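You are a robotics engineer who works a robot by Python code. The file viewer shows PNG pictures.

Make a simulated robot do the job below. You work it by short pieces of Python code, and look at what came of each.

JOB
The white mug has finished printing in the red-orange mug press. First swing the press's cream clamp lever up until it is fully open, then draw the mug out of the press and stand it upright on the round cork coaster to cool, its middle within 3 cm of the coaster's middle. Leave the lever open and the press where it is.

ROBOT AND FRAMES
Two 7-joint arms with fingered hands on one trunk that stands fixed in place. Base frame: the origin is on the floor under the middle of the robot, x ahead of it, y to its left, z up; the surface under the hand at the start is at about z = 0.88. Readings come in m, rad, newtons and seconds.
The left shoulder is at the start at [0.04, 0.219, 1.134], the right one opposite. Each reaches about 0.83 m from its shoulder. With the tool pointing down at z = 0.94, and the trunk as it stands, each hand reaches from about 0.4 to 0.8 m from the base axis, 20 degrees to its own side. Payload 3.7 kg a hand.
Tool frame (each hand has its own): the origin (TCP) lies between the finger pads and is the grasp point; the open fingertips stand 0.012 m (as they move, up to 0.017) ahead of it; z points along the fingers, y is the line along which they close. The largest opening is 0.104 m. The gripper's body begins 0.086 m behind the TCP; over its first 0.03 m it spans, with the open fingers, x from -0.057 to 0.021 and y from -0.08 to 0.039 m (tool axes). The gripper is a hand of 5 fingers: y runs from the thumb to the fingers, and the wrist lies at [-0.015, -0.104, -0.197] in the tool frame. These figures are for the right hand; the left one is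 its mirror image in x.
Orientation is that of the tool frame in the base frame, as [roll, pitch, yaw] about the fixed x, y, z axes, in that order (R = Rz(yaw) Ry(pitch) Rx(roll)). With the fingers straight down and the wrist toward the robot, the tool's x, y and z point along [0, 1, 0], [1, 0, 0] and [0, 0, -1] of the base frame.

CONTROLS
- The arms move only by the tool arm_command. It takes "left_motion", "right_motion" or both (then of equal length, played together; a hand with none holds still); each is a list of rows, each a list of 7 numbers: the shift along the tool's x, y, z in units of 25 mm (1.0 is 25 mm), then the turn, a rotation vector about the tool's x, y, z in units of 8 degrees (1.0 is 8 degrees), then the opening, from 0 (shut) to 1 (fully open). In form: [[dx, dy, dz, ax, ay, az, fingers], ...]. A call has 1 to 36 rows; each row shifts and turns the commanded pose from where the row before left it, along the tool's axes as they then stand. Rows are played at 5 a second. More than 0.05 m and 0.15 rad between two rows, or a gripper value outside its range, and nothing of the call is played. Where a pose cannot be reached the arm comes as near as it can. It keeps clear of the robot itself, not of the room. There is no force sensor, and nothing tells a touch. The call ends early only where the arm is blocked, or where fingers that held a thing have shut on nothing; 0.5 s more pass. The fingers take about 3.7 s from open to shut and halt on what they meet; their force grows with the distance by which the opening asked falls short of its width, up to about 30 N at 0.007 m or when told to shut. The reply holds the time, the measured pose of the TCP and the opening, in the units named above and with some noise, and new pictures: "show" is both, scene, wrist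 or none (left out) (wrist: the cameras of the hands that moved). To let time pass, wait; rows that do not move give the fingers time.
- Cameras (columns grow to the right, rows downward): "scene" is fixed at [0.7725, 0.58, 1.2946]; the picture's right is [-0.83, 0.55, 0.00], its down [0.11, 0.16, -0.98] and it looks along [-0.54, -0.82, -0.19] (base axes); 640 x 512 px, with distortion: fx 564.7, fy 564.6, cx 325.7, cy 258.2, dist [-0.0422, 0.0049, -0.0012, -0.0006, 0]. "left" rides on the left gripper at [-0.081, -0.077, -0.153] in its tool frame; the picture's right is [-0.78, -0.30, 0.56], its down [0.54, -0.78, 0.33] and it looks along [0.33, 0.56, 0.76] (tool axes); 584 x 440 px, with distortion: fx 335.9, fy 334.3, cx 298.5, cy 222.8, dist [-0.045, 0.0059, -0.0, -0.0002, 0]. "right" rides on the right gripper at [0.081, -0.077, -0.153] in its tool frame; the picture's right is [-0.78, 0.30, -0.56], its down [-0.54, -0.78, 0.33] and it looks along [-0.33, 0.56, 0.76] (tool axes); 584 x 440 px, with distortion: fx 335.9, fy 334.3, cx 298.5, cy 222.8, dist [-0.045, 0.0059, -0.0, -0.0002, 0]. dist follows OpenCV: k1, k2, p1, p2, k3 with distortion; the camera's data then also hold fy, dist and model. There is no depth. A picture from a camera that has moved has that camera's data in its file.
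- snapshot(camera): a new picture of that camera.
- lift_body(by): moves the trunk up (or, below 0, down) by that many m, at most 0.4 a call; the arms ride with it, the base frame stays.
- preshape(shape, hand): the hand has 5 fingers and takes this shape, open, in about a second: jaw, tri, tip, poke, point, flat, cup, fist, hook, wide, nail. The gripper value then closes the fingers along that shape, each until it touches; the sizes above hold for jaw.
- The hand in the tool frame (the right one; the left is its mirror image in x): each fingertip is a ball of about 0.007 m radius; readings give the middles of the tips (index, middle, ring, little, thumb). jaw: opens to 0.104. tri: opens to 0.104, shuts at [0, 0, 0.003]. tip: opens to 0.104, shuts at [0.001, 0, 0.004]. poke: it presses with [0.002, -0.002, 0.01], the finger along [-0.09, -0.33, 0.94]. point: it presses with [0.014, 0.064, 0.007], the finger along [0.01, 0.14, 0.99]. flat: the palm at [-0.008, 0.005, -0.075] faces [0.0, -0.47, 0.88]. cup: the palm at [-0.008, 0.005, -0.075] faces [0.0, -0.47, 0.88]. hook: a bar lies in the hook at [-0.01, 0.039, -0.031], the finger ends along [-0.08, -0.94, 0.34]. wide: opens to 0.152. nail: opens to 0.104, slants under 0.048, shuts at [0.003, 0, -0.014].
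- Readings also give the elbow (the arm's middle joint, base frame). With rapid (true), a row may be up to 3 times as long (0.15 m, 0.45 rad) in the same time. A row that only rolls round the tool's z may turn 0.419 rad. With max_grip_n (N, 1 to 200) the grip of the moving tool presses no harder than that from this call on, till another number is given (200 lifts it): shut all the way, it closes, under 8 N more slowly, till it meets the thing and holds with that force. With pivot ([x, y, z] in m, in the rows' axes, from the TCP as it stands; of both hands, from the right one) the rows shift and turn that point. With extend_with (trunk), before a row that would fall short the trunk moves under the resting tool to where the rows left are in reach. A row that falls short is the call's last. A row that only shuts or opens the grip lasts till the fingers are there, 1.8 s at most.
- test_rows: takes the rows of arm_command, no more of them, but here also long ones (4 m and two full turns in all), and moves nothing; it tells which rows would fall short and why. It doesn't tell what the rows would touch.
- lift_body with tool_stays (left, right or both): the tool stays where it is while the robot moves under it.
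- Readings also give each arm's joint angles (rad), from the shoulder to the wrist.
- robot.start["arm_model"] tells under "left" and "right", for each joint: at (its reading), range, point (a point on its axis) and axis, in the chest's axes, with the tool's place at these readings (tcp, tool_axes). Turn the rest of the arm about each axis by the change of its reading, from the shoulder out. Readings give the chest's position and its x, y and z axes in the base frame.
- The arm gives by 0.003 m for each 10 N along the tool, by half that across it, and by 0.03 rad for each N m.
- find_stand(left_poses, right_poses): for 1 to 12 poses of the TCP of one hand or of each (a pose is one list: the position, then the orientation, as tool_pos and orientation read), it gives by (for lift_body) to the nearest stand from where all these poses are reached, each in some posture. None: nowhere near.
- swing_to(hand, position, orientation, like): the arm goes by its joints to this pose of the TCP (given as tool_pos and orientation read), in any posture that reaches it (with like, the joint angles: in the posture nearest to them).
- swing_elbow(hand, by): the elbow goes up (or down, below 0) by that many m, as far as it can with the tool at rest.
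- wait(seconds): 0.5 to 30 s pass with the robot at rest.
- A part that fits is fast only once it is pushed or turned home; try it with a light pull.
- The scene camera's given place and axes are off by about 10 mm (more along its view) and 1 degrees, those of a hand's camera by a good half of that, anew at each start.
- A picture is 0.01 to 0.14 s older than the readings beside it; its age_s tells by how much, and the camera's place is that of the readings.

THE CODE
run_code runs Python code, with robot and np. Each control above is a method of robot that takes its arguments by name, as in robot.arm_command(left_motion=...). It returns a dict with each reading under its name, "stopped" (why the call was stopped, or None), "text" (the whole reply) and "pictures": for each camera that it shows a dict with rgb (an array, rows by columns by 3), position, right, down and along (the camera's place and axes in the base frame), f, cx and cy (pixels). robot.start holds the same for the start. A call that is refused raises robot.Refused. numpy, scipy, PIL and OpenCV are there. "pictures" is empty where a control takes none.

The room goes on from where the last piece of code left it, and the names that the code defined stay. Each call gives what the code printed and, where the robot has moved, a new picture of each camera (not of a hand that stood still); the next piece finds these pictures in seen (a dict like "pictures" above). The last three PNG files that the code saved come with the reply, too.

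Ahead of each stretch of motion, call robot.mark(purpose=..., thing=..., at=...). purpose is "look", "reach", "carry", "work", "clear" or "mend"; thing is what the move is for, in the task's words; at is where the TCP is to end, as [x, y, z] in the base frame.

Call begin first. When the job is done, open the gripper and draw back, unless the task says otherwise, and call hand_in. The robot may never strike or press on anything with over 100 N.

Request:
begin()

```text
The code runs in /workdir/runs/start0.
clock: 0.0
left_tool_pos: [0.3969, 0.1578, 1.2688]
left_orientation: [-3.14, 0.001, 1.571]
left_opening: 0.1035
left_shape: jaw
left_fingertips: [[-0.0063, 0.0576, 0.003], [0.0117, 0.0585, 0.0032], [0.0279, 0.0588, 0.0003], [0.0431, 0.0572, -0.0194], [-0.0006, -0.0591, 0.0018]]
left_joint angles: [2.238, 0.693, -1.222, 1.765, 1.662, -1.923, 1.091]
left_elbow: [0.2369, 0.4092, 1.2993]
right_tool_pos: [0.304, -0.195, 1.2848]
right_orientation: [3.141, -0.004, 1.568]
right_opening: 0.1037
right_shape: jaw
right_fingertips: [[0.0058, 0.0581, 0.0035], [-0.01, 0.0589, 0.0035], [-0.0273, 0.0588, -0.0005], [-0.043, 0.057, -0.0186], [0.0001, -0.0592, 0.0029]]
right_joint angles: [2.414, 0.848, -1.187, 1.927, -1.237, 2.011, -1.96]
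right_elbow: [0.1818, -0.4467, 1.3058]
trunk travel left (down, up): [-0.371, 0.1]
chest position: [0.0003, -0.0001, 1.1336]
chest axes: [[1.0, 0.0, -0.0011], [0.0, 1.0, 0.0002], [0.0011, -0.0002, 1.0]]
at 0 s; pictures: scene, right, left
```

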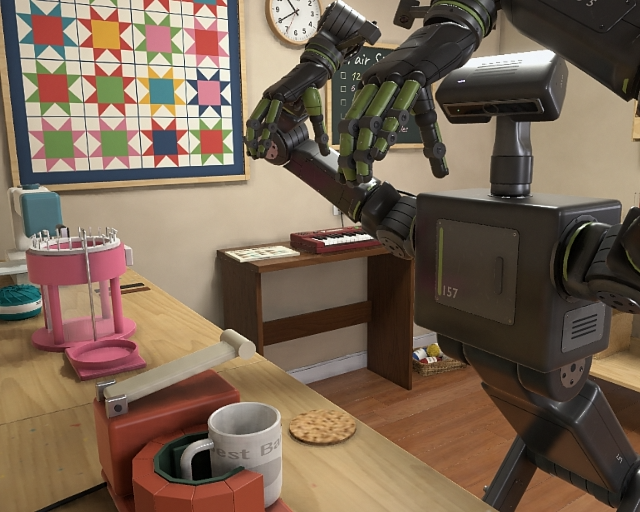

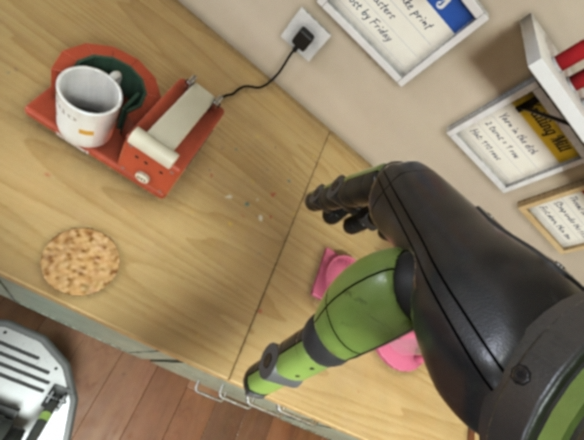

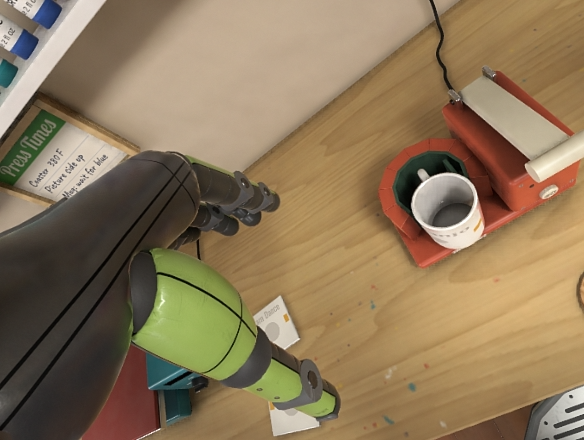

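```python
import cv2, json
from PIL import Image
S=robot.start
print(S.keys())
for k,p in S['pictures'].items():
    print(k,{a:(b if a!='rgb' else b.shape) for a,b in p.items()})
print(S['arm_model'])
P0=S['pictures']
def crop(p,x0,y0,x1,y1,s,name,grid=10):
    im=cv2.resize(np.ascontiguousarray(p['rgb'][y0:y1,x0:x1]),None,fx=s,fy=s,interpolation=cv2.INTER_CUBIC)
    im=im.copy()
    for x in range((x0//grid+1)*grid,x1,grid):
        X=int((x-x0+0.5)*s)
        cv2.line(im,(X,0),(X,6),(0,255,255),1)
        if x%(2*grid)==0: cv2.putText(im,str(x),(X-12,18),0,0.38,(0,255,255),1)
    for y in range((y0//grid+1)*grid,y1,grid):
        Y=int((y-y0+0.5)*s)
        cv2.line(im,(0,Y),(6,Y),(0,255,255),1)
        if y%(2*grid)==0: cv2.putText(im,str(y),(8,Y+4),0,0.38,(0,255,255),1)
    Image.fromarray(im).save(name)
crop(P0['scene'],80,312,380,512,4,'a.png')
crop(P0['right'],10,30,250,310,4,'b.png')
crop(P0['left'],364,50,584,290,5,'c.png')
```

```text
dict_keys(['stopped', 'text', 'clock', 'left_tool_pos', 'left_orientation', 'left_opening', 'left_shape', 'left_fingertips', 'left_joint angles', 'left_elbow', 'right_tool_pos', 'right_orientation', 'right_opening', 'right_shape', 'right_fingertips', 'right_joint angles', 'right_elbow', 'trunk travel left (down, up)', 'chest position', 'chest axes', 'pictures', 'arm_model'])
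scene {'position': array([0.7725, 0.58  , 1.2946]), 'right': array([-0.8328,  0.5536,  0.    ]), 'down': array([ 0.1079,  0.1623, -0.9808]), 'along': array([-0.543 , -0.8168, -0.1949]), 'f': 564.7, 'cx': 325.7, 'cy': 258.2, 'fy': 564.6, 'dist': array([-0.0422,  0.0049, -0.0012, -0.0006,  0.    ]), 'model': 'radial', 'age_s': 0.074, 'rgb': (512, 640, 3)}
right {'position': array([ 0.2291, -0.1139,  1.4363]), 'right': array([ 0.2965, -0.7777,  0.5543]), 'down': array([-0.7764, -0.5343, -0.3342]), 'along': array([ 0.556 , -0.3312, -0.7623]), 'f': 335.9, 'cx': 298.5, 'cy': 222.8, 'fy': 334.3, 'dist': array([-0.045 ,  0.0059, -0.    , -0.0002,  0.    ]), 'model': 'radial', 'age_s': 0.027, 'rgb': (440, 584, 3)}
left {'position': array([0.3191, 0.0784, 1.422 ]), 'right': array([-0.2968, -0.7767, -0.5556]), 'down': array([-0.7768,  0.5348, -0.3326]), 'along': array([ 0.5554,  0.333 , -0.7621]), 'f': 335.9, 'cx': 298.5, 'cy': 222.8, 'fy': 334.3, 'dist': array([-0.045 ,  0.0059, -0.    , -0.0002,  0.    ]), 'model': 'radial', 'age_s': 0.036, 'rgb': (440, 584, 3)}
{'left': {'at': [2.23838, 0.69377, -1.22086, 1.764, 1.66208, -1.92318, 1.09048], 'range': [[-1.15192, 2.96706], [-0.40143, 2.56563], [-2.56563, 2.56563], [0.03491, 2.51327], [-2.86234, 2.86234], [-2.00713, 2.00713], [-3.00197, 3.00197]], 'point': [[0.0388, 0.1509, 0.0006], [0.0388, 0.2194, 0.0006], [0.0962, 0.2802, 0.0459], [0.2354, 0.4078, 0.1646], [0.2611, 0.3397, 0.2268], [0.2887, 0.1741, 0.3339], [0.3218, 0.174, 0.29]], 'axis': [[0.0, -1.0, 0.0002], [-0.6199, 0.0002, 0.7847], [-0.6033, -0.6395, -0.4765], [0.7543, -0.2637, -0.6012], [-0.1382, 0.8315, -0.5381], [-0.7079, -0.4629, -0.5335], [-0.6024, 0.0013, 0.7982]], 'slides': [False, False, False, False, False, False, False], 'tcp': [0.3933, 0.1588, 0.1368], 'tool_axes':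 [[0.0001, 1.0, -0.0016], [1.0, -0.0001, 0.0008], [0.0008, -0.0016, -1.0]]}, 'right': {'at': [2.41344, 0.84806, -1.18735, 1.92597, -1.23779, 2.00992, -1.96035], 'range': [[-1.15192, 2.96706], [-0.40143, 2.56563], [-2.56563, 2.56563], [0.03491, 2.51327], [-2.86234, 2.86234], [-2.00713, 2.00713], [-3.00197, 3.00197]], 'point': [[0.0388, -0.1504, 0.0007], [0.0388, -0.2189, 0.0007], [0.0807, -0.2903, 0.0477], [0.1819, -0.4445, 0.1728], [0.1932, -0.376, 0.2388], [0.1969, -0.2095, 0.348], [0.2301, -0.2095, 0.3041]], 'axis': [[0.0, -1.0, 0.0002], [0.7471, -0.0001, -0.6648], [0.4397, -0.7499, 0.4943], [-0.8793, -0.2474, 0.4069], [0.0186, 0.836, 0.5484], [-0.7371, 0.382, -0.5574], [0.6035, 0.001, -0.7974]], 'slides': [False, False, False, False, False, False, False], 'tcp': [0.3018, -0.1942, 0.151], 'tool_axes': [[0.0014, 1.0, 0.0023], [1.0, -0.0014, 0.0021], [0.0021, 0.0023, -1.0]]}}
at 0 s; pictures: a.png, b.png, c.png
```

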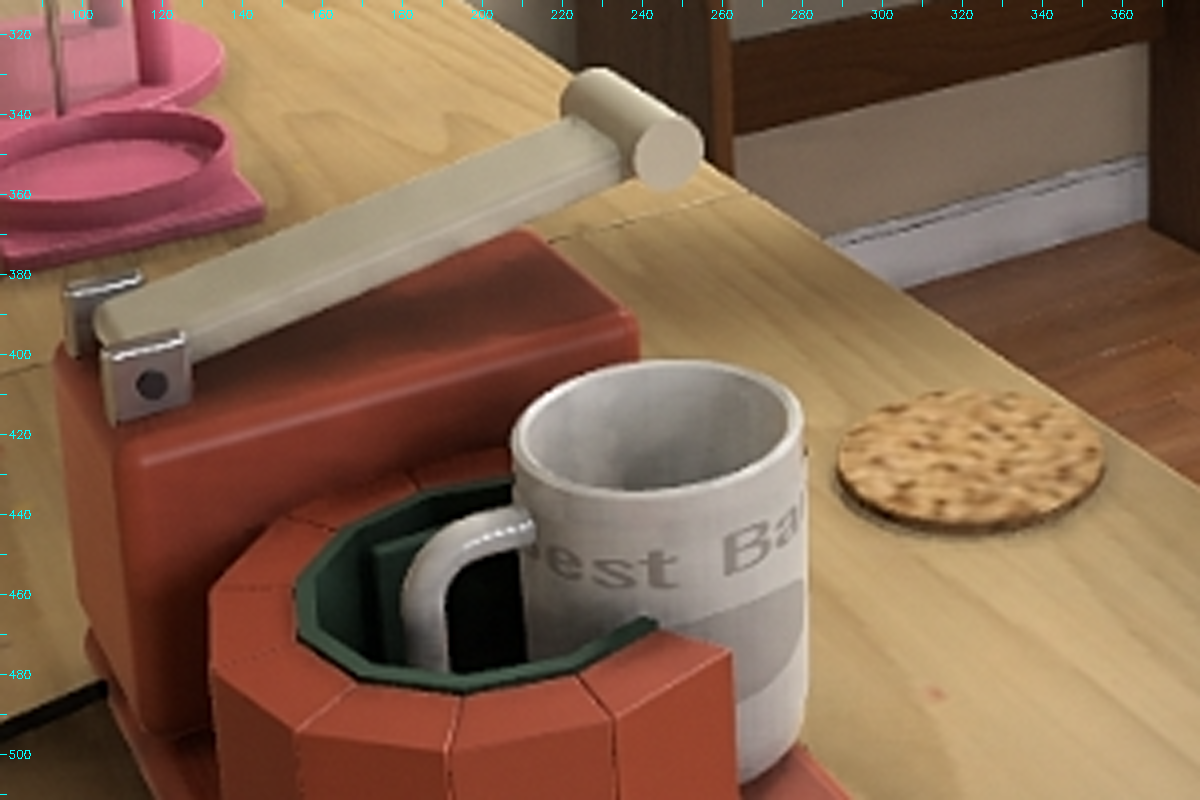

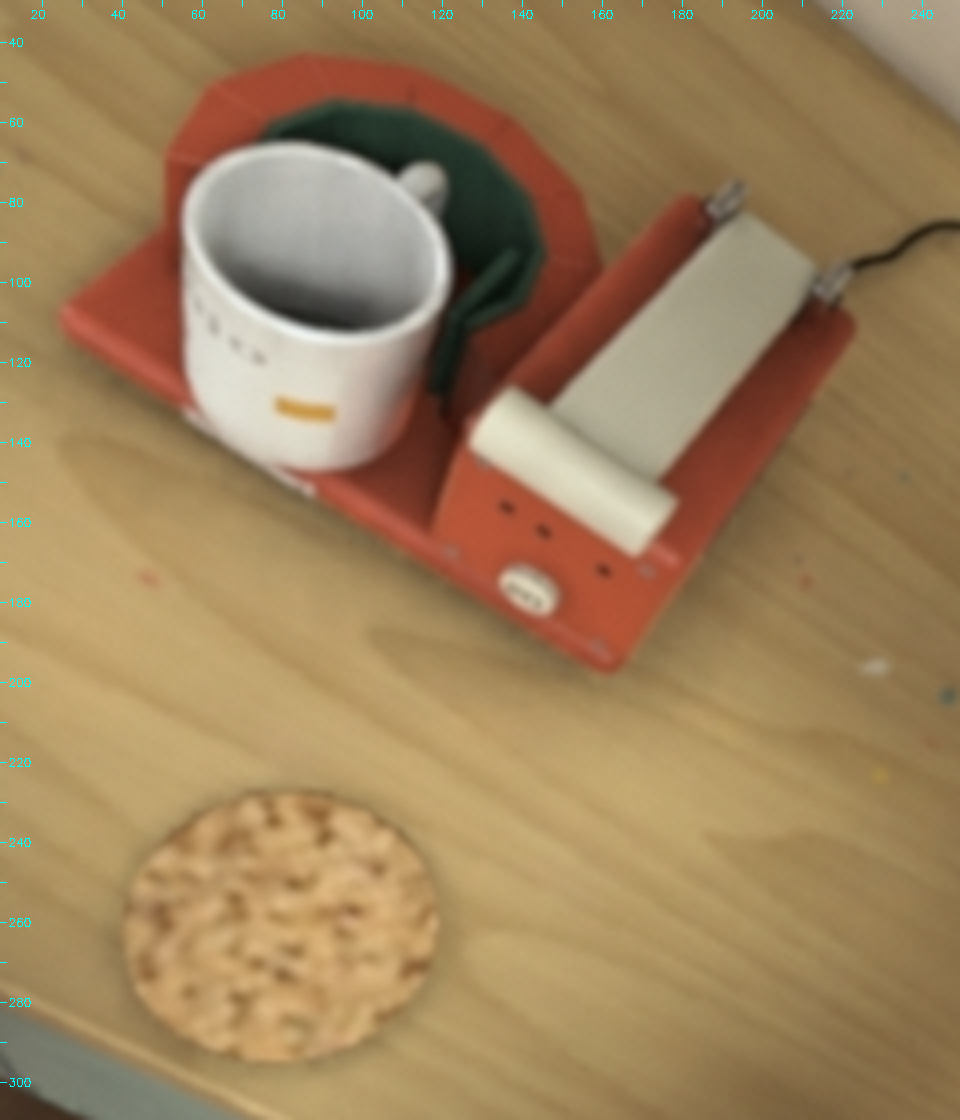

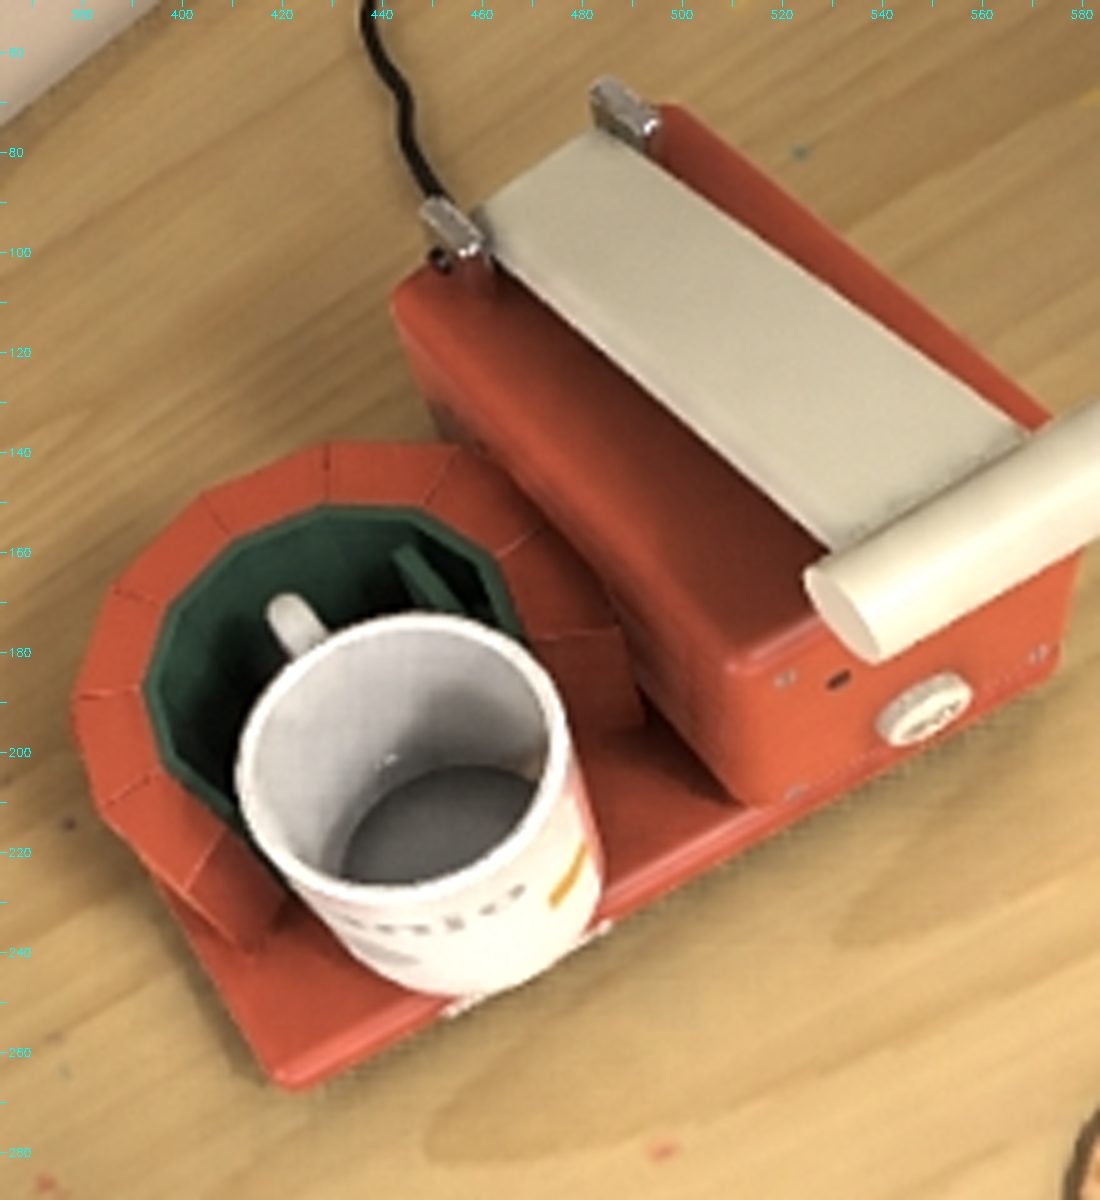

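```python
from scipy.spatial.transform import Rotation as Rot
from scipy.optimize import least_squares
np.set_printoptions(precision=4,suppress=True,linewidth=160)
def Kof(p): return np.array([[p['f'],0,p['cx']],[0,p['fy'],p['cy']],[0,0,1.]])
def Rof(p):
    M=np.array([p['right'],p['down'],p['along']]).T
    u,s,vt=np.linalg.svd(M); return u@vt
def ray(p,uv):
    n=cv2.undistortPoints(np.array([[uv]],float),Kof(p),np.array(p['dist'])).ravel()
    d=Rof(p)@np.array([n[0],n[1],1]); return np.array(p['position']),d/np.linalg.norm(d)
def proj(p,X):
    X=np.atleast_2d(X).astype(float); Xc=(X-p['position'])@Rof(p)
    return cv2.projectPoints(Xc,np.zeros(3),np.zeros(3),Kof(p),np.array(p['dist']))[0].reshape(-1,2)
def tri(obs):
    A=np.zeros((3,3));b=np.zeros(3)
    for p,uv in obs:
        o,d=ray(p,uv);M=np.eye(3)-np.outer(d,d);A+=M;b+=M@o
    X=np.linalg.solve(A,b)
    return X,[np.round(proj(p,X)[0]-uv,1) for p,uv in obs]
def onz(p,uv,z):
    o,d=ray(p,uv); return o+d*(z-o[2])/d[2]
cs=lambda X,Y:(80+X/4-.5,312+Y/4-.5)
cr=lambda X,Y:(10+X/4-.5,30+Y/4-.5)
cl=lambda X,Y:(364+X/5-.5,50+Y/5-.5)
F={'pin':dict(scene=cs(152,383),left=cl(441,260)),
'barL':dict(scene=cs(667,155),left=cl(842,617),right=cr(494,415)),
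'barR':dict(scene=cs(593,101),right=cr(657,527)),
'red':dict(scene=cs(935,693),right=cr(148,578),left=cl(663,1151)),
'coaster':dict(scene=cs(971,456),right=cr(281,926)),
'rim':dict(scene=cs(658,427),right=cr(317,244),left=cl(402,757)),
'dial':dict(right=cr(527,594),left=cl(930,714)),
'baseFL':dict(right=cr(64,316),left=cl(285,1080)),
'houseFL':dict(scene=cs(630,320),left=cl(735,668)),
'teal':dict(right=cr(903,477),left=cl(801,152)),
'dark':dict(right=cr(25,155),left=cl(68,823)),
's1':dict(right=cr(450,552),left=cl(795,794)),
's2':dict(right=cr(598,647),left=cl(1038,654)),
's3':dict(right=cr(484,462),left=cl(785,679)),
'led':dict(right=cr(507,508),left=cl(838,680)),
'cheekL':dict(scene=cs(147,340),right=cr(727,198),left=cl(452,224)),
'cheekR':dict(scene=cs(103,281),right=cr(833,280),left=cl(624,105)),
'houseBL':dict(scene=cs(135,462),left=cl(394,298)),
}
for k,o in F.items():
    print(k,*tri([(P0[c],np.array(uv)) for c,uv in o.items()]))
```

```text
pin [ 0.6444 -0.0255  1.0107] [array([1.6, 1.1]), array([-0.2, -1.6])]
barL [ 0.4832 -0.0287  1.043 ] [array([2.5, 1.4]), array([ 0.3, -5.8]), array([-2.1,  0.6])]
barR [ 0.4839 -0.0889  1.0449] [array([0.5, 0.2]), array([ 0.5, -0.3])]
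red [0.439  0.0559 0.8863] [array([2.3, 0.6]), array([-3.6,  1.4]), array([-0. , -5.6])]
coaster [ 0.3545 -0.0571  0.8925] [array([0.3, 0. ]), array([ 0.3, -0.1])]
rim [0.529  0.0571 1.0007] [array([2.7, 1.3]), array([-2. ,  0.5]), array([ 0.2, -4.5])]
dial [ 0.493  -0.0562  0.9318] [array([-2.5,  1.5]), array([-0.6, -3.3])]
baseFL [0.5062 0.1372 0.8956] [array([-4.4,  1.6]), array([-0.4, -4. ])]
houseFL [ 0.503  -0.0151  0.9979] [array([3.1, 1.4]), array([ 0.1, -3.4])]
teal [ 0.6943 -0.1586  0.8845] [array([-0.9,  0.7]), array([-0.3, -1.5])]
dark [0.5443 0.148  0.9753] [array([ 13.9, -14.1]), array([ 8.6, 16.1])]
s1 [ 0.4982 -0.0226  0.9163] [array([-3. ,  1.6]), array([-0.6, -3.6])]
s2 [ 0.4968 -0.0881  0.919 ] [array([-2.2,  1.3]), array([-0.5, -3. ])]
s3 [ 0.5001 -0.0241  0.9848] [array([-2.8,  1.6]), array([-0.6, -3.5])]
led [ 0.4997 -0.0368  0.9676] [array([-2.6,  1.5]), array([-0.6, -3.3])]
cheekL [ 0.6444 -0.0325  1.0209] [array([0.5, 1. ]), array([-1.3, -0.2]), array([ 0.7, -2.2])]
cheekR [ 0.6447 -0.0825  1.02  ] [array([0.8, 1.1]), array([-0.9, -0.1]), array([ 0.5, -2.3])]
houseBL [ 0.6539 -0.0128  0.9956] [array([1. , 0.7]), array([-0.1, -1. ])]
at 0 s; pictures: none, as the robot has not moved
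```

```python
def Rrpy(o): return Rot.from_euler('xyz',o).as_matrix()
def tips(r,h): return np.array(r[h+'_tool_pos'])+np.array(r[h+'_fingertips'])@Rrpy(r[h+'_orientation']).T
def cropm(p,x0,y0,x1,y1,s,name,pts=None,rad=None,lines=None):
    crop(p,x0,y0,x1,y1,s,name)
    im=np.array(Image.open(name))
    f=lambda uv:(int(round((uv[0]-x0+.5)*s)),int(round((uv[1]-y0+.5)*s)))
    if pts is not None:
        for X in pts:
            uv=proj(p,X)[0]
            cv2.circle(im,f(uv),2,(255,0,255),-1)
            if rad: cv2.circle(im,f(uv),int(rad*p['f']/((X-p['position'])@p['along'])*s),(255,0,255),1)
    if lines is not None:
        for L in lines:
            uv=proj(p,np.array(L))
            cv2.polylines(im,[np.array([f(u) for u in uv],np.int32)],False,(0,80,255),1,cv2.LINE_AA)
    Image.fromarray(im).save(name)
T=np.vstack([tips(S,'left'),tips(S,'right')])
cropm(P0['scene'],230,70,470,210,5,'a.png',T,0.007)
cropm(P0['right'],220,150,440,420,4,'b.png',T[5:],0.007)
cropm(P0['left'],160,150,380,440,4,'c.png',T[:5],0.007)
```

```text
at 0 s; pictures: a.png, b.png, c.png
```

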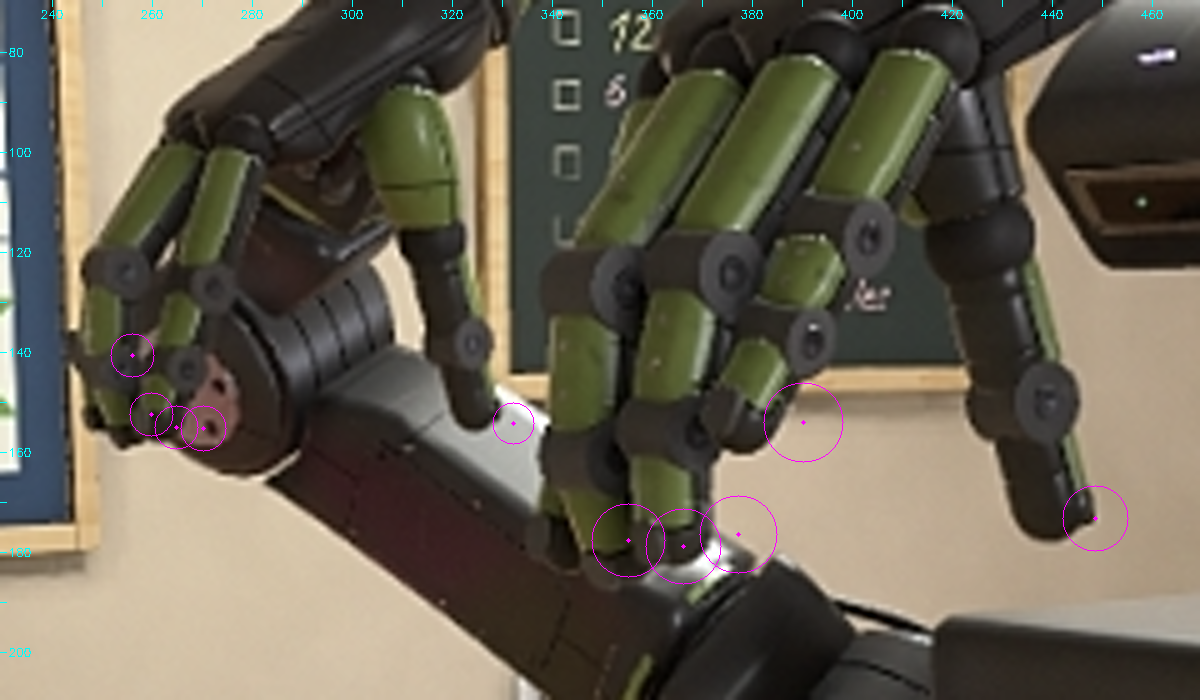

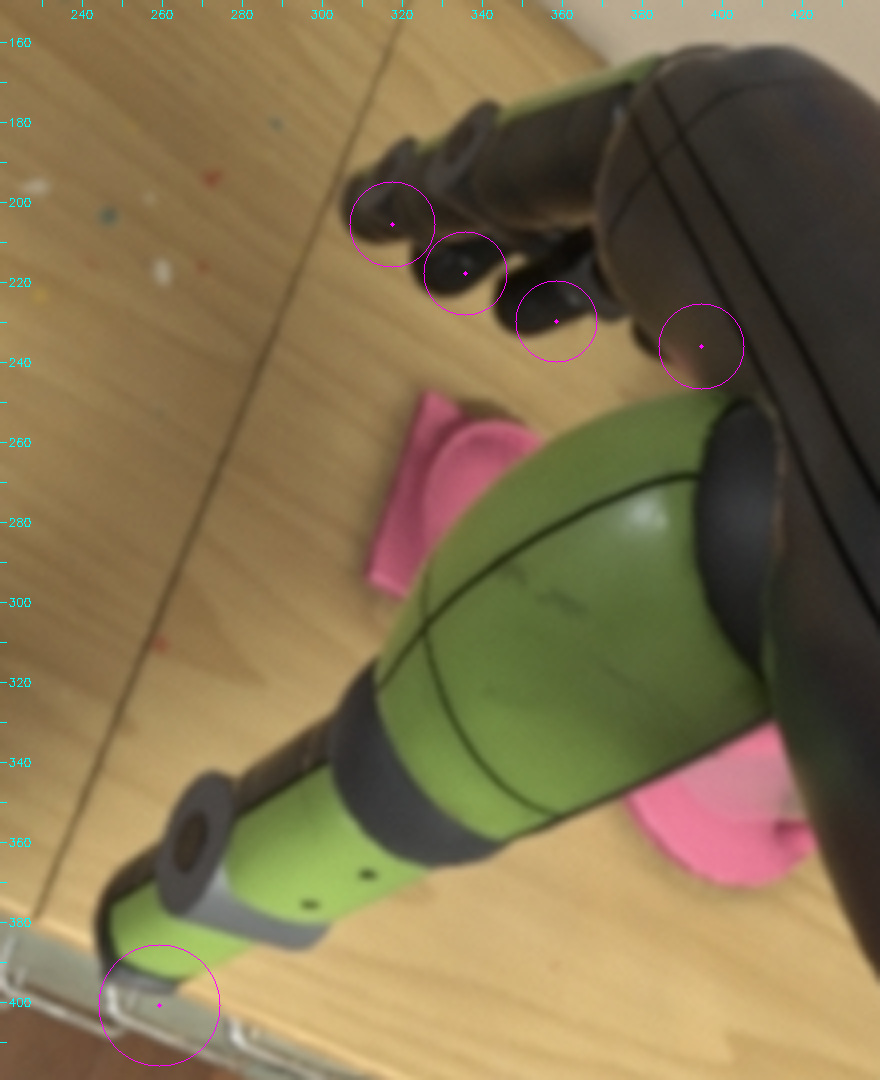

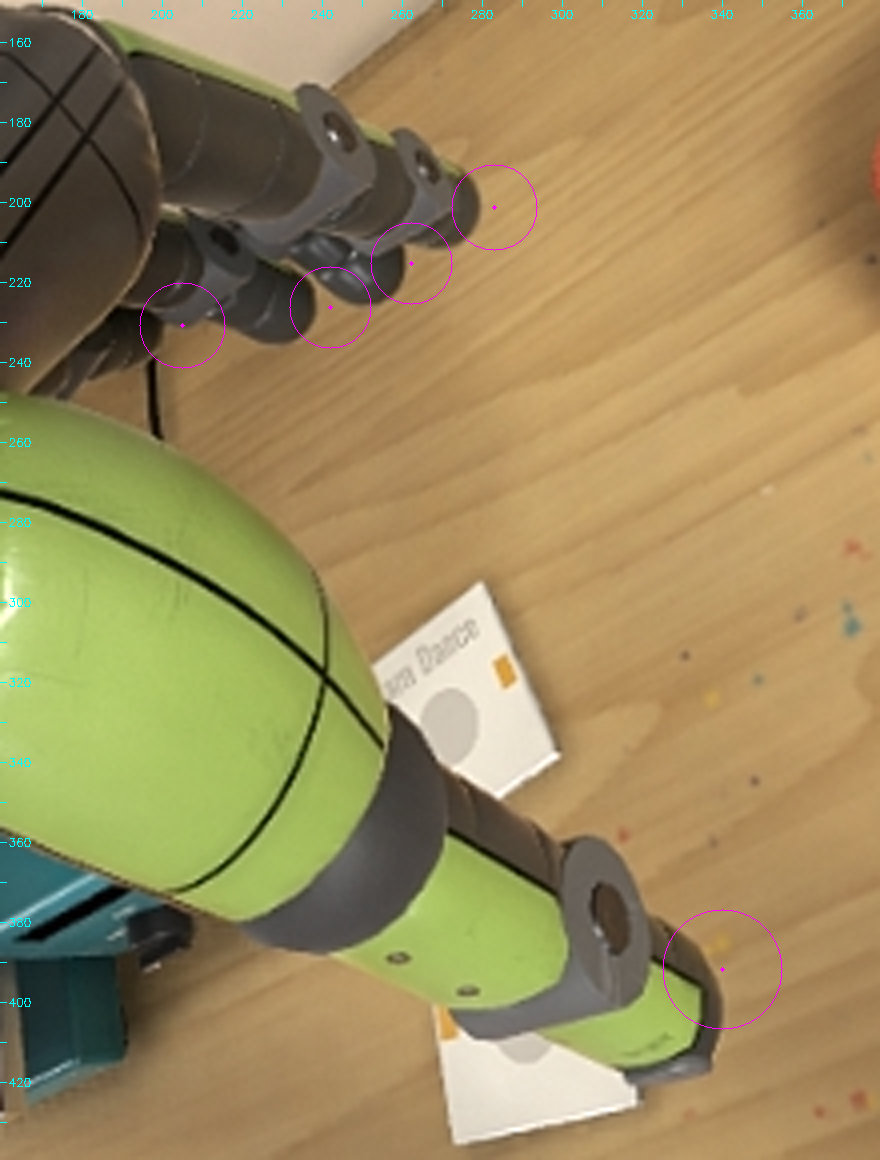

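```python
F.pop('dark',None)
a=lambda X,Y:(230+X/5-.5,70+Y/5-.5); b=lambda X,Y:(220+X/4-.5,150+Y/4-.5); c=lambda X,Y:(160+X/4-.5,150+Y/4-.5)
nomR=np.array([[0.006,0.0585,0.003],[-0.011,0.0588,0.0036],[-0.0277,0.0592,0],[-0.043,0.057,-0.019],[0,-0.0593,0.002]]); nomL=nomR*[-1,1,1]
TL=np.array(S['left_tool_pos'])+nomL@Rrpy(S['left_orientation']).T
TR=np.array(S['right_tool_pos'])+nomR@Rrpy(S['right_orientation']).T
KN=[('scene',P0['scene'],TL[i],a(*uv),2) for i,uv in enumerate([(568,537),(620,548),(672,530),(745,418),(1048,508)])]
KN+=[('scene',P0['scene'],TR[4],a(473,408),2)]
KN+=[('right',P0['right'],TR[i],b(*uv),3) for i,uv in zip([0,1,2,4],[(380,205),(452,258),(533,296),(152,930)])]
KN+=[('left',P0['left'],TL[i],c(*uv),3) for i,uv in zip([0,1,2,4],[(440,208),(365,265),(275,304),(663,1020)])]
OBS={k:[(cn,P0[cn],uv) for cn,uv in o.items()] for k,o in F.items()}
cams=['scene','right','left']
CAL={k:np.zeros(6) for k in cams}
def fix(cn,p,cal=None):
    v=(cal or CAL)[cn]; R=Rof(p); R2=R@Rot.from_rotvec(v[3:]).as_matrix()
    q=dict(p); q['position']=np.array(p['position'])+R@v[:3]; q['right'],q['down'],q['along']=R2.T; return q
def BA():
    keys=list(OBS)
    X0=np.array([tri([(fix(cn,p),np.array(uv)) for cn,p,uv in OBS[k]])[0] for k in keys])
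    def res(v):
        cal={k:v[6*i:6*i+6] for i,k in enumerate(cams)}; X=dict(zip(keys,v[18:].reshape(-1,3))); r=[]
        r+=list(cal['scene']/[.007,.007,.012,.012,.012,.012])
        for k in cams[1:]: r+=list(cal[k]/[.004,.004,.006,.007,.007,.007])
        for k in keys:
            for cn,p,uv in OBS[k]: r+=list((proj(fix(cn,p,cal),X[k])[0]-uv)/0.7)
        for cn,p,Y,uv,s in KN: r+=list((proj(fix(cn,p,cal),Y)[0]-uv)/s)
        r+=[(X['red'][2]-X['teal'][2])/.001,(X['red'][2]-.88)/.005,(X['barL'][2]-X['barR'][2])/.001]
        return np.array(r)
    s=least_squares(res,np.r_[np.concatenate([CAL[k] for k in cams]),X0.ravel()],loss='soft_l1',x_scale=0.01)
    for i,k in enumerate(cams): CAL[k]=s.x[6*i:6*i+6]; print(k,CAL[k])
    X=dict(zip(keys,s.x[18:].reshape(-1,3)))
    for k in keys: print(k,X[k],[np.round(proj(fix(cn,p),X[k])[0]-uv,1).tolist() for cn,p,uv in OBS[k]])
    print([np.round(proj(fix(cn,p),Y)[0]-uv,1).tolist() for cn,p,Y,uv,s in KN])
    return X
X=BA()
def circ(c,r,n=60):
    t=np.linspace(0,2*np.pi,n); return np.c_[c[0]+r*np.cos(t),c[1]+r*np.sin(t),np.full(n,c[2])]
L=[circ(X['rim'],.041),circ(X['rim']-[0,0,.096],.041),circ(X['coaster'],.05)]
cropm(fix('scene',P0['scene']),80,312,380,512,4,'a.png',list(X.values()),lines=L)
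cropm(fix('right',P0['right']),10,30,250,310,4,'b.png',list(X.values()),lines=L)
cropm(fix('left',P0['left']),364,50,584,290,5,'c.png',list(X.values()),lines=L)
```

```text
scene [ 0.0083 -0.0025 -0.003  -0.0064  0.0022  0.01  ]
right [ 0.0015  0.0027 -0.0102 -0.0057 -0.001  -0.0124]
left [ 0.0067 -0.0016  0.0058 -0.0004  0.0026 -0.0019]
pin [ 0.6392 -0.0278  1.0095] [[0.0, 0.0], [-0.0, -0.1]]
barL [ 0.4776 -0.0286  1.0419] [[0.0, 0.1], [0.3, -0.6], [-0.7, -0.3]]
barR [ 0.4765 -0.0886  1.0423] [[-0.3, 0.0], [-0.3, 0.2]]
red [0.4338 0.0547 0.8805] [[-0.2, -0.1], [-0.1, 0.1], [-0.1, 0.1]]
coaster [ 0.3448 -0.0583  0.8846] [[0.2, 0.0], [0.2, -0.1]]
rim [0.5234 0.0564 0.9986] [[0.4, -0.1], [1.0, 0.3], [-0.7, 0.1]]
dial [ 0.4895 -0.0584  0.9284] [[0.0, -0.0], [0.0, 0.0]]
baseFL [0.4978 0.1329 0.9   ] [[0.0, -0.0], [0.0, 0.1]]
houseFL [ 0.4987 -0.0163  0.9964] [[-0.2, -0.1], [0.0, 0.2]]
teal [ 0.6914 -0.161   0.8806] [[0.1, 0.2], [-0.1, 0.0]]
s1 [ 0.4938 -0.0247  0.9141] [[-0.2, 0.1], [-0.0, -0.2]]
s2 [ 0.4942 -0.0908  0.9137] [[0.1, -0.1], [0.0, 0.1]]
s3 [ 0.495  -0.0256  0.985 ] [[-0.2, 0.1], [-0.0, -0.2]]
led [ 0.4952 -0.0384  0.9666] [[-0.0, 0.0], [-0.0, -0.0]]
cheekL [ 0.6383 -0.0331  1.0202] [[-0.0, 0.0], [0.1, -0.1], [0.1, 0.1]]
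cheekR [ 0.6388 -0.0827  1.0196] [[0.2, 0.3], [-0.1, -0.3], [0.2, -0.3]]
houseBL [ 0.6487 -0.0154  0.9939] [[-0.3, -0.2], [0.1, 0.7]]
[[0.5, -0.1], [0.7, -0.8], [1.1, -0.3], [-0.5, 0.6], [-0.6, 0.3], [0.7, 0.5], [0.9, -1.0], [0.9, -0.4], [1.4, 1.0], [0.6, -0.0], [0.8, 0.7], [0.6, 0.8], [1.0, 2.3], [-0.6, -1.9]]
at 0 s; pictures: a.png, b.png, c.png
```

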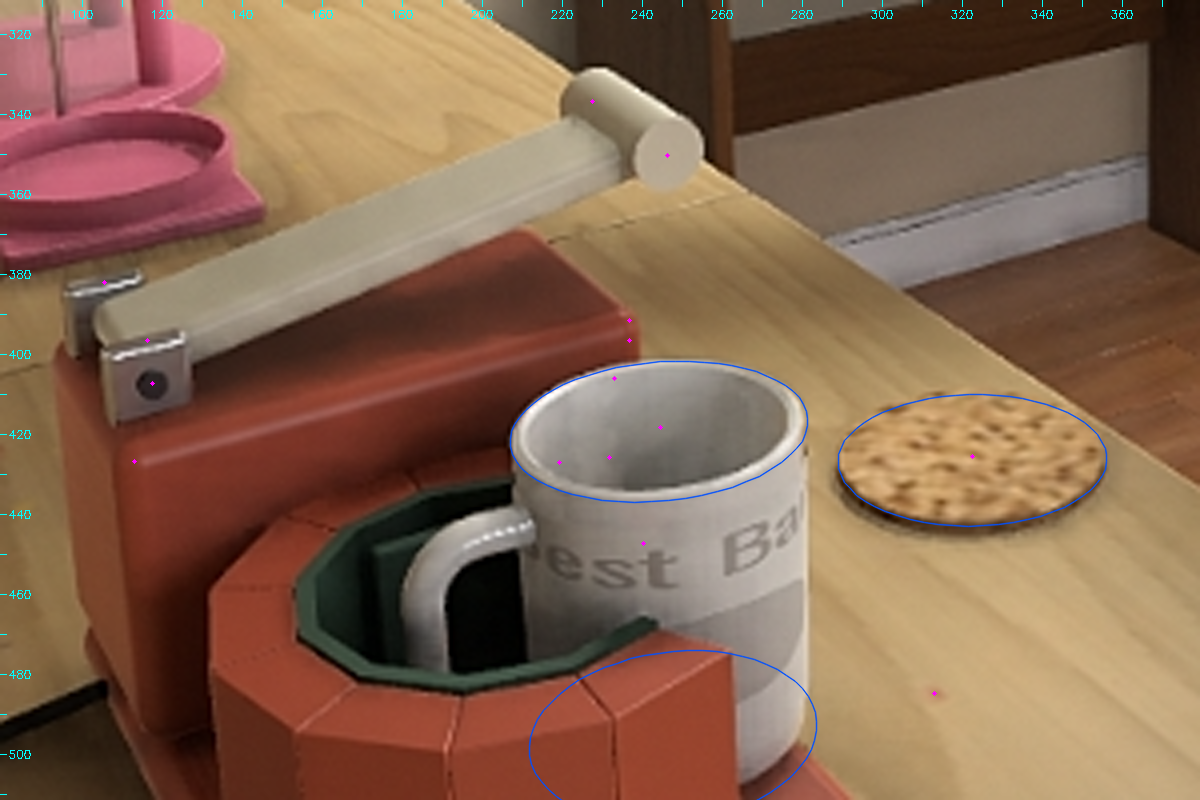

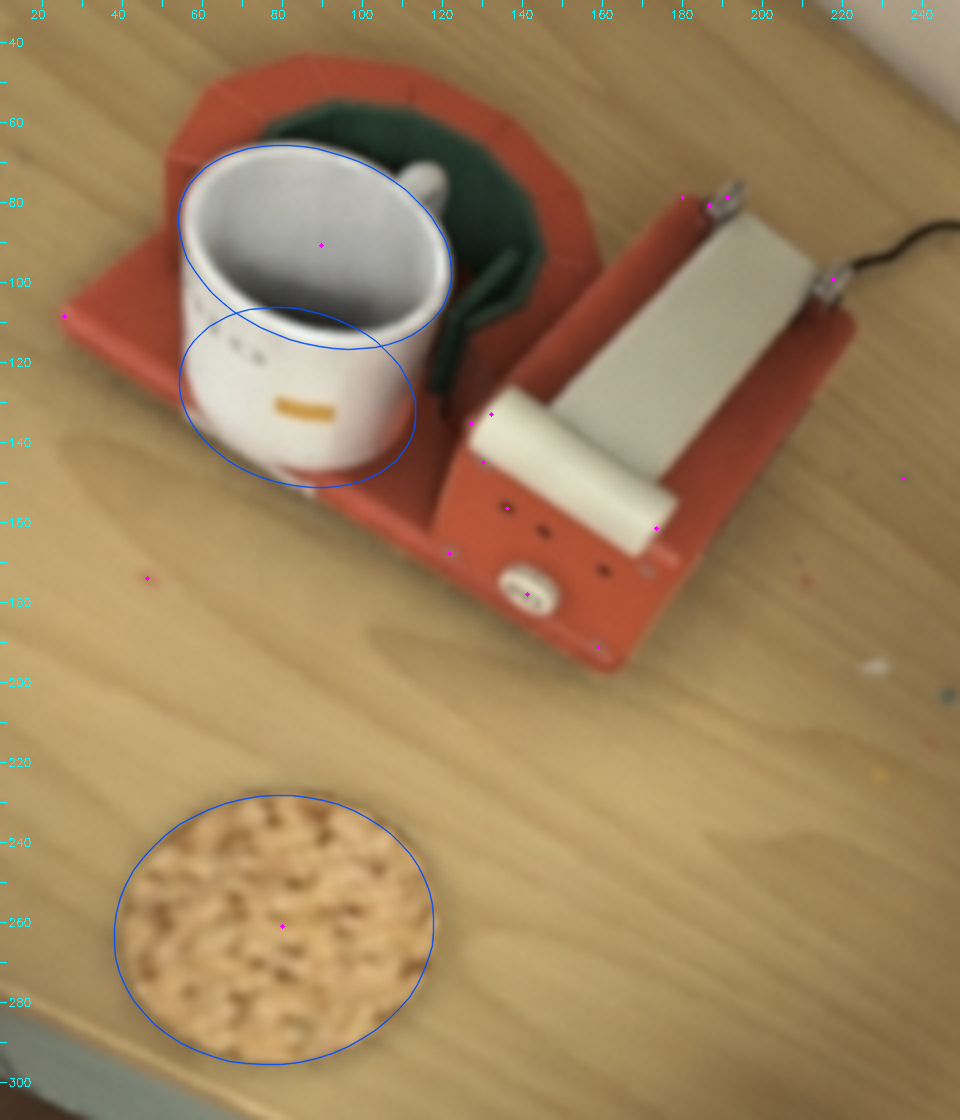

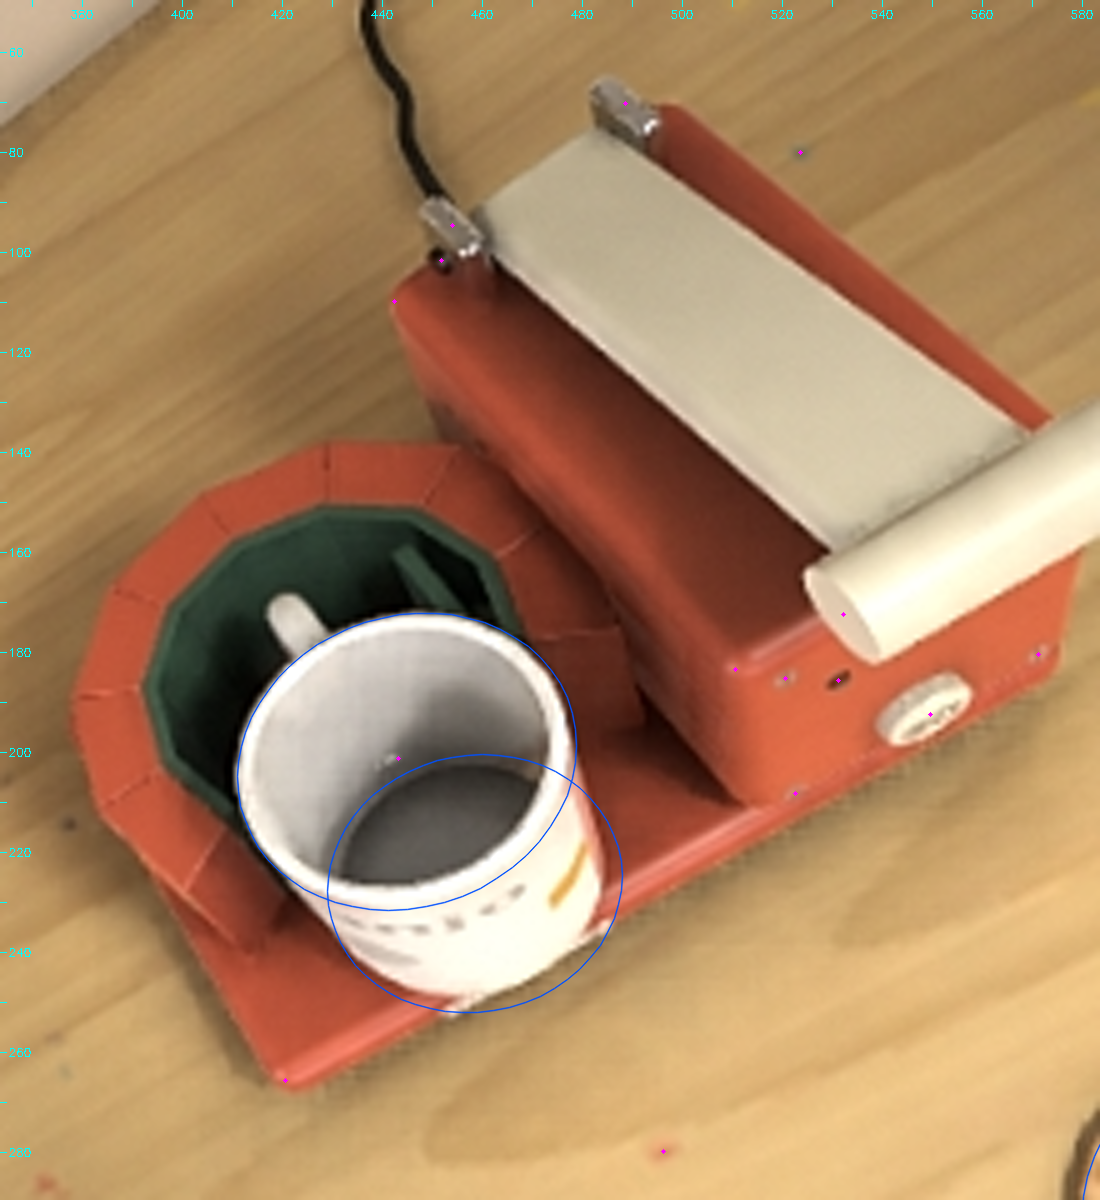

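```python
Q={k:fix(k,P0[k]) for k in cams}
def T3(**o): return tri([(Q[k],np.array(uv)) for k,uv in o.items()])
print('ring end L outer top',T3(scene=cs(730,652),left=cl(184,888)))
print('v2',T3(scene=cs(612,716),left=cl(102,808),right=cr(166,158)))
print('v3',T3(scene=cs(450,742),left=cl(74,698),right=cr(210,86)))
print('v4',T3(scene=cs(297,729),left=cl(113,590),right=cr(304,53)))
print('pad back top',T3(scene=cs(378,545),left=cl(402,549),right=cr(514,253)))
print('handle',T3(scene=cs(440,540),left=cl(284,603),right=cr(432,172)))
zr=T3(scene=cs(612,716),left=cl(102,808))[0][2]
print('ring inner end L',onz(Q['scene'],cs(652,620),zr))
print('ring R outer end',onz(Q['left'],cl(622,627),zr))
print('pad front top',onz(Q['right'],cr(455,312),zr-.005))
for uv in [(180,0),(330,132),(372,165)]: print('wall',onz(Q['right'],uv,.88))
for uv in [(245,170),(460,2)]: print('wall',onz(Q['left'],uv,.88))
for uv in [(0,275),(230,380)]: print('edge',onz(Q['right'],uv,.88))
# mug rim fit on outer outline
rimobs=[('scene',cs(*u)) for u in [(511,440),(804,418),(680,360),(600,368),(760,374),(540,397)]]+[('left',cl(*u)) for u in [(236,775),(420,613),(569,725),(300,660),(510,640),(262,848)]]+[('right',cr(*u)) for u in [(183,218),(290,142),(451,268),(390,175),(215,160)]]
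def rr(v): return [np.linalg.norm(onz(Q[k],uv,v[2])[:2]-v[:2])-v[3] for k,uv in rimobs]
s=least_squares(rr,[.524,.056,.999,.04]);print(s.x,np.round(s.fun,4))
print('knit',onz(Q['scene'],(145,365),.88),onz(Q['scene'],(85,345),.88))
crop(P0['right'],292,0,584,260,3,'a.png')
crop(P0['left'],0,0,292,260,3,'b.png')
```

```text
ring end L outer top (array([0.5375, 0.1225, 0.9686]), [array([-0.3, -0.1]), array([-0. ,  0.2])])
v2 (array([0.5651, 0.1285, 0.96  ]), [array([7.4, 3.5]), array([6.2, 5.7]), array([ 9. , -9.2])])
v3 (array([0.6009, 0.1266, 0.9669]), [array([12.4,  2.3]), array([0.9, 7.7]), array([15.8, -5.4])])
v4 (array([0.6297, 0.1065, 0.9721]), [array([13.7,  0.4]), array([-5.1,  7.2]), array([17. ,  0.3])])
pad back top (array([0.5937, 0.021 , 0.9679]), [array([0.1, 0.1]), array([ 0.1, -0.1]), array([-0.1, -0.1])])
handle (array([0.5888, 0.0563, 0.9852]), [array([-0.7, -0.2]), array([0.3, 0.3]), array([-0.3, -0.2])])
ring inner end L [0.5475 0.0987 0.9688]
ring R outer end [ 0.5365 -0.0088  0.9688]
pad front top [0.5567 0.0217 0.9638]
wall [0.9558 0.1256 0.88  ]
wall [ 0.9371 -0.3466  0.88  ]
wall [ 0.9464 -0.5065  0.88  ]
wall [0.9437 0.3927 0.88  ]
wall [ 0.9387 -0.2007  0.88  ]
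edge [0.2826 0.0092 0.88  ]
edge [ 0.2867 -0.3491  0.88  ]
[0.5241 0.0567 0.9997 0.0401] [-0.0001  0.0004 -0.0003  0.001  -0.0005 -0.0005  0.0002 -0.0001  0.0004 -0.0013 -0.0005 -0.0001 -0.0003  0.0005  0.0006  0.0007  0.0001]
knit [ 0.4912 -0.4588  0.88  ] [ 0.5653 -0.6435  0.88  ]
at 0 s; pictures: a.png, b.png
```

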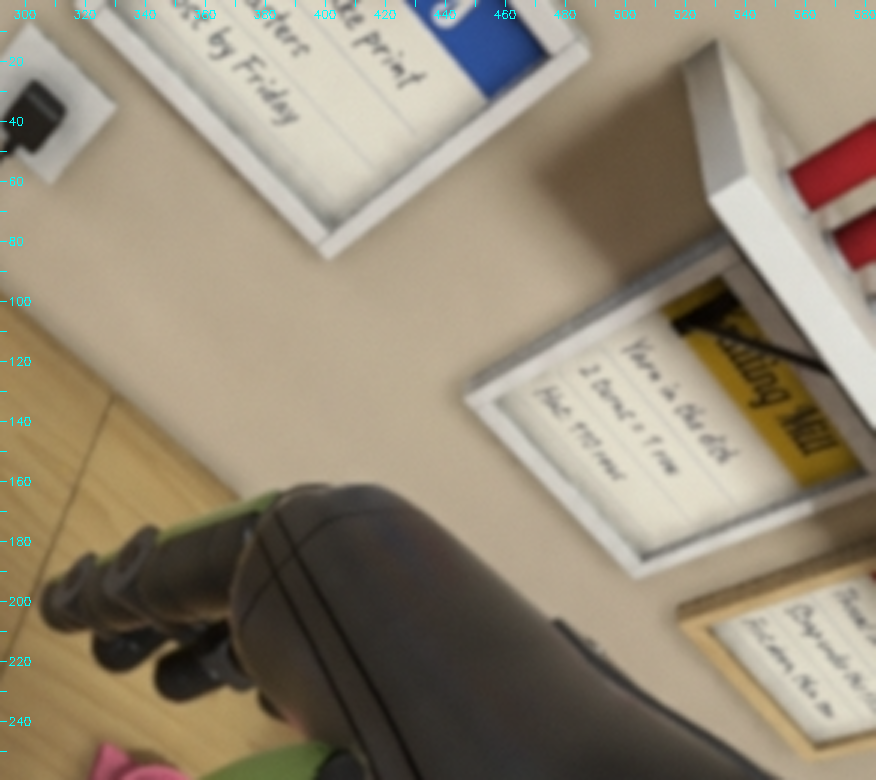

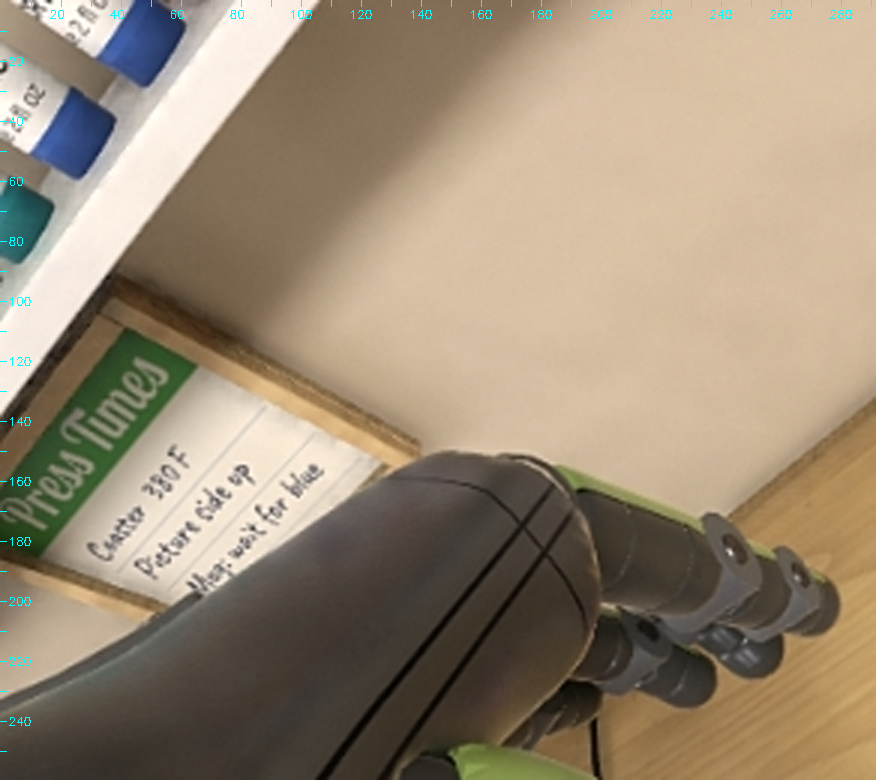

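```python
from scipy.spatial.transform import Slerp
Rdown=np.array([[0,1,0],[1,0,0],[0,0,-1.]]).T
def Rpitch(phi): return Rot.from_euler('y',-phi,degrees=True).as_matrix()@Rdown
def Ryaw(a): return Rot.from_euler('z',a,degrees=True).as_matrix()@Rdown
def rows_from(p,R,poses):
    rows=[]
    for p2,R2,g in poses:
        rows.append([float(v) for v in np.r_[R.T@(p2-p)/.025,Rot.from_matrix(R.T@R2).as_rotvec(degrees=True)/8,g]]); p,R=p2,R2
    return rows
def bez(pts,t):
    pts=[np.array(q,float) for q in pts]
    while len(pts)>1: pts=[(1-t)*u+t*v for u,v in zip(pts[:-1],pts[1:])]
    return pts[0]
sm=lambda t:(lambda u:u*u*(3-2*u))(min(max(t,0),1))
def curve(pts,Ra,Rb,ga,gb,n,r0=0,r1=1):
    sl=Slerp([0,1],Rot.from_matrix([Ra,Rb]))
    return [(bez(pts,sm(i/n)),sl(sm((i/n-r0)/(r1-r0))).as_matrix(),ga+(gb-ga)*i/n) for i in range(1,n+1)]
H=np.array([.639,-.060,1.0095]); RL=np.hypot(.639-.477,1.0421-1.0095); th0=np.degrees(np.arctan2(1.0421-1.0095,.639-.477)); print(RL,th0)
def phi_of(th): return np.interp(th,[th0,90,115],[60,12,0])
def lev(th,g=0): 
    t=np.radians(th); return (H+RL*np.array([-np.cos(t),0,np.sin(t)]),Rpitch(phi_of(th)),g)
p0=np.array(S['right_tool_pos']);R0=Rrpy(S['right_orientation'])
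pg,Rg,_=lev(th0); ppre=pg-0.05*Rg[:,2]
path=curve([p0,p0+[.03,.05,-.08],ppre-0.05*Rg[:,2],ppre],R0,Rg,1,.77,14)
rows=rows_from(p0,R0,path+[lev(t,.5) for t in [th0,20,30,40,50,60,70,80,90,100,110]])
print(np.abs(np.array(rows[:14])).max(0))
r=robot.test_rows(right_motion=rows);print(r['text'])
M=np.array([.5241,.0567,.9997]); C=np.array([.3455,-.0585,.885])
for yaw in (60,75,90):
    pl,Rl,_=lev(85)
    ps=path[3::4]+[lev(t,.5) for t in [th0,30,50,70,85]]+[(pl-.06*Rl[:,2],Rl,1),(np.array([.52,-.02,1.18]),Ryaw(yaw/2),1),(M+[0,0,.04],Ryaw(yaw),1),(M-[0,0,.014],Ryaw(yaw),1),(M+[-.1,0,0],Ryaw(yaw),1),(C+[0,0,.082],Ryaw(yaw),1),(C+[0,0,.2],Ryaw(yaw),1)]
    print(yaw,robot.test_rows(right_motion=rows_from(p0,R0,ps))['text'])
```

```text
0.1652475718429775 11.377931230978092
[0.7296 0.251  1.2305 0.7976 0.0016 0.0035 0.9836]
right hand would fall short: row 7, 8, 9, 10, 11, 12, 13, 15, 25 (row 7: joint 4 at its end (1 is at the shoulder); short by 0.015 m and 0.052 rad; another posture of the arm reaches the last pose; with extend_with the robot looks for a place from which the rows are in reach)
right fingertips at the last pose, as now bent (base frame): [[0.753, -0.053, 1.164], [0.754, -0.07, 1.163], [0.753, -0.087, 1.167], [0.751, -0.102, 1.186], [0.636, -0.059, 1.16]]
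60 right hand would fall short: row 2, 3, 4, 5, 11, 12 (row 2: joint 4 at its end (1 is at the shoulder); short by 0.05 m and 0.157 rad; another posture of the arm reaches the last pose; with extend_with the robot looks for a place from which the rows are in reach)
right fingertips at the last pose, as now bent (base frame): [[0.368, -0.005, 1.082], [0.383, -0.013, 1.081], [0.398, -0.021, 1.085], [0.41, -0.03, 1.104], [0.315, -0.109, 1.083]]
75 right hand would fall short: row 2, 3, 4, 5, 11, 12, 13, 14, 15 (row 2: joint 4 at its end (1 is at the shoulder); short by 0.05 m and 0.157 rad; another posture of the arm reaches the last pose; with extend_with the robot looks for a place from which the rows are in reach)
right fingertips at the last pose, as now bent (base frame): [[0.354, -0.001, 1.082], [0.37, -0.004, 1.081], [0.387, -0.008, 1.085], [0.401, -0.014, 1.104], [0.329, -0.115, 1.083]]
90 right hand would fall short: row 2, 3, 4, 5, 11, 12, 13, 14, 15 (row 2: joint 4 at its end (1 is at the shoulder); short by 0.05 m and 0.157 rad; another posture of the arm reaches the last pose; with extend_with the robot looks for a place from which the rows are in reach)
right fingertips at the last pose, as now bent (base frame): [[0.338, 0.0, 1.082], [0.355, 0.001, 1.081], [0.372, 0.001, 1.085], [0.387, -0.001, 1.104], [0.345, -0.117, 1.083]]
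at 0 s; pictures: scene
```

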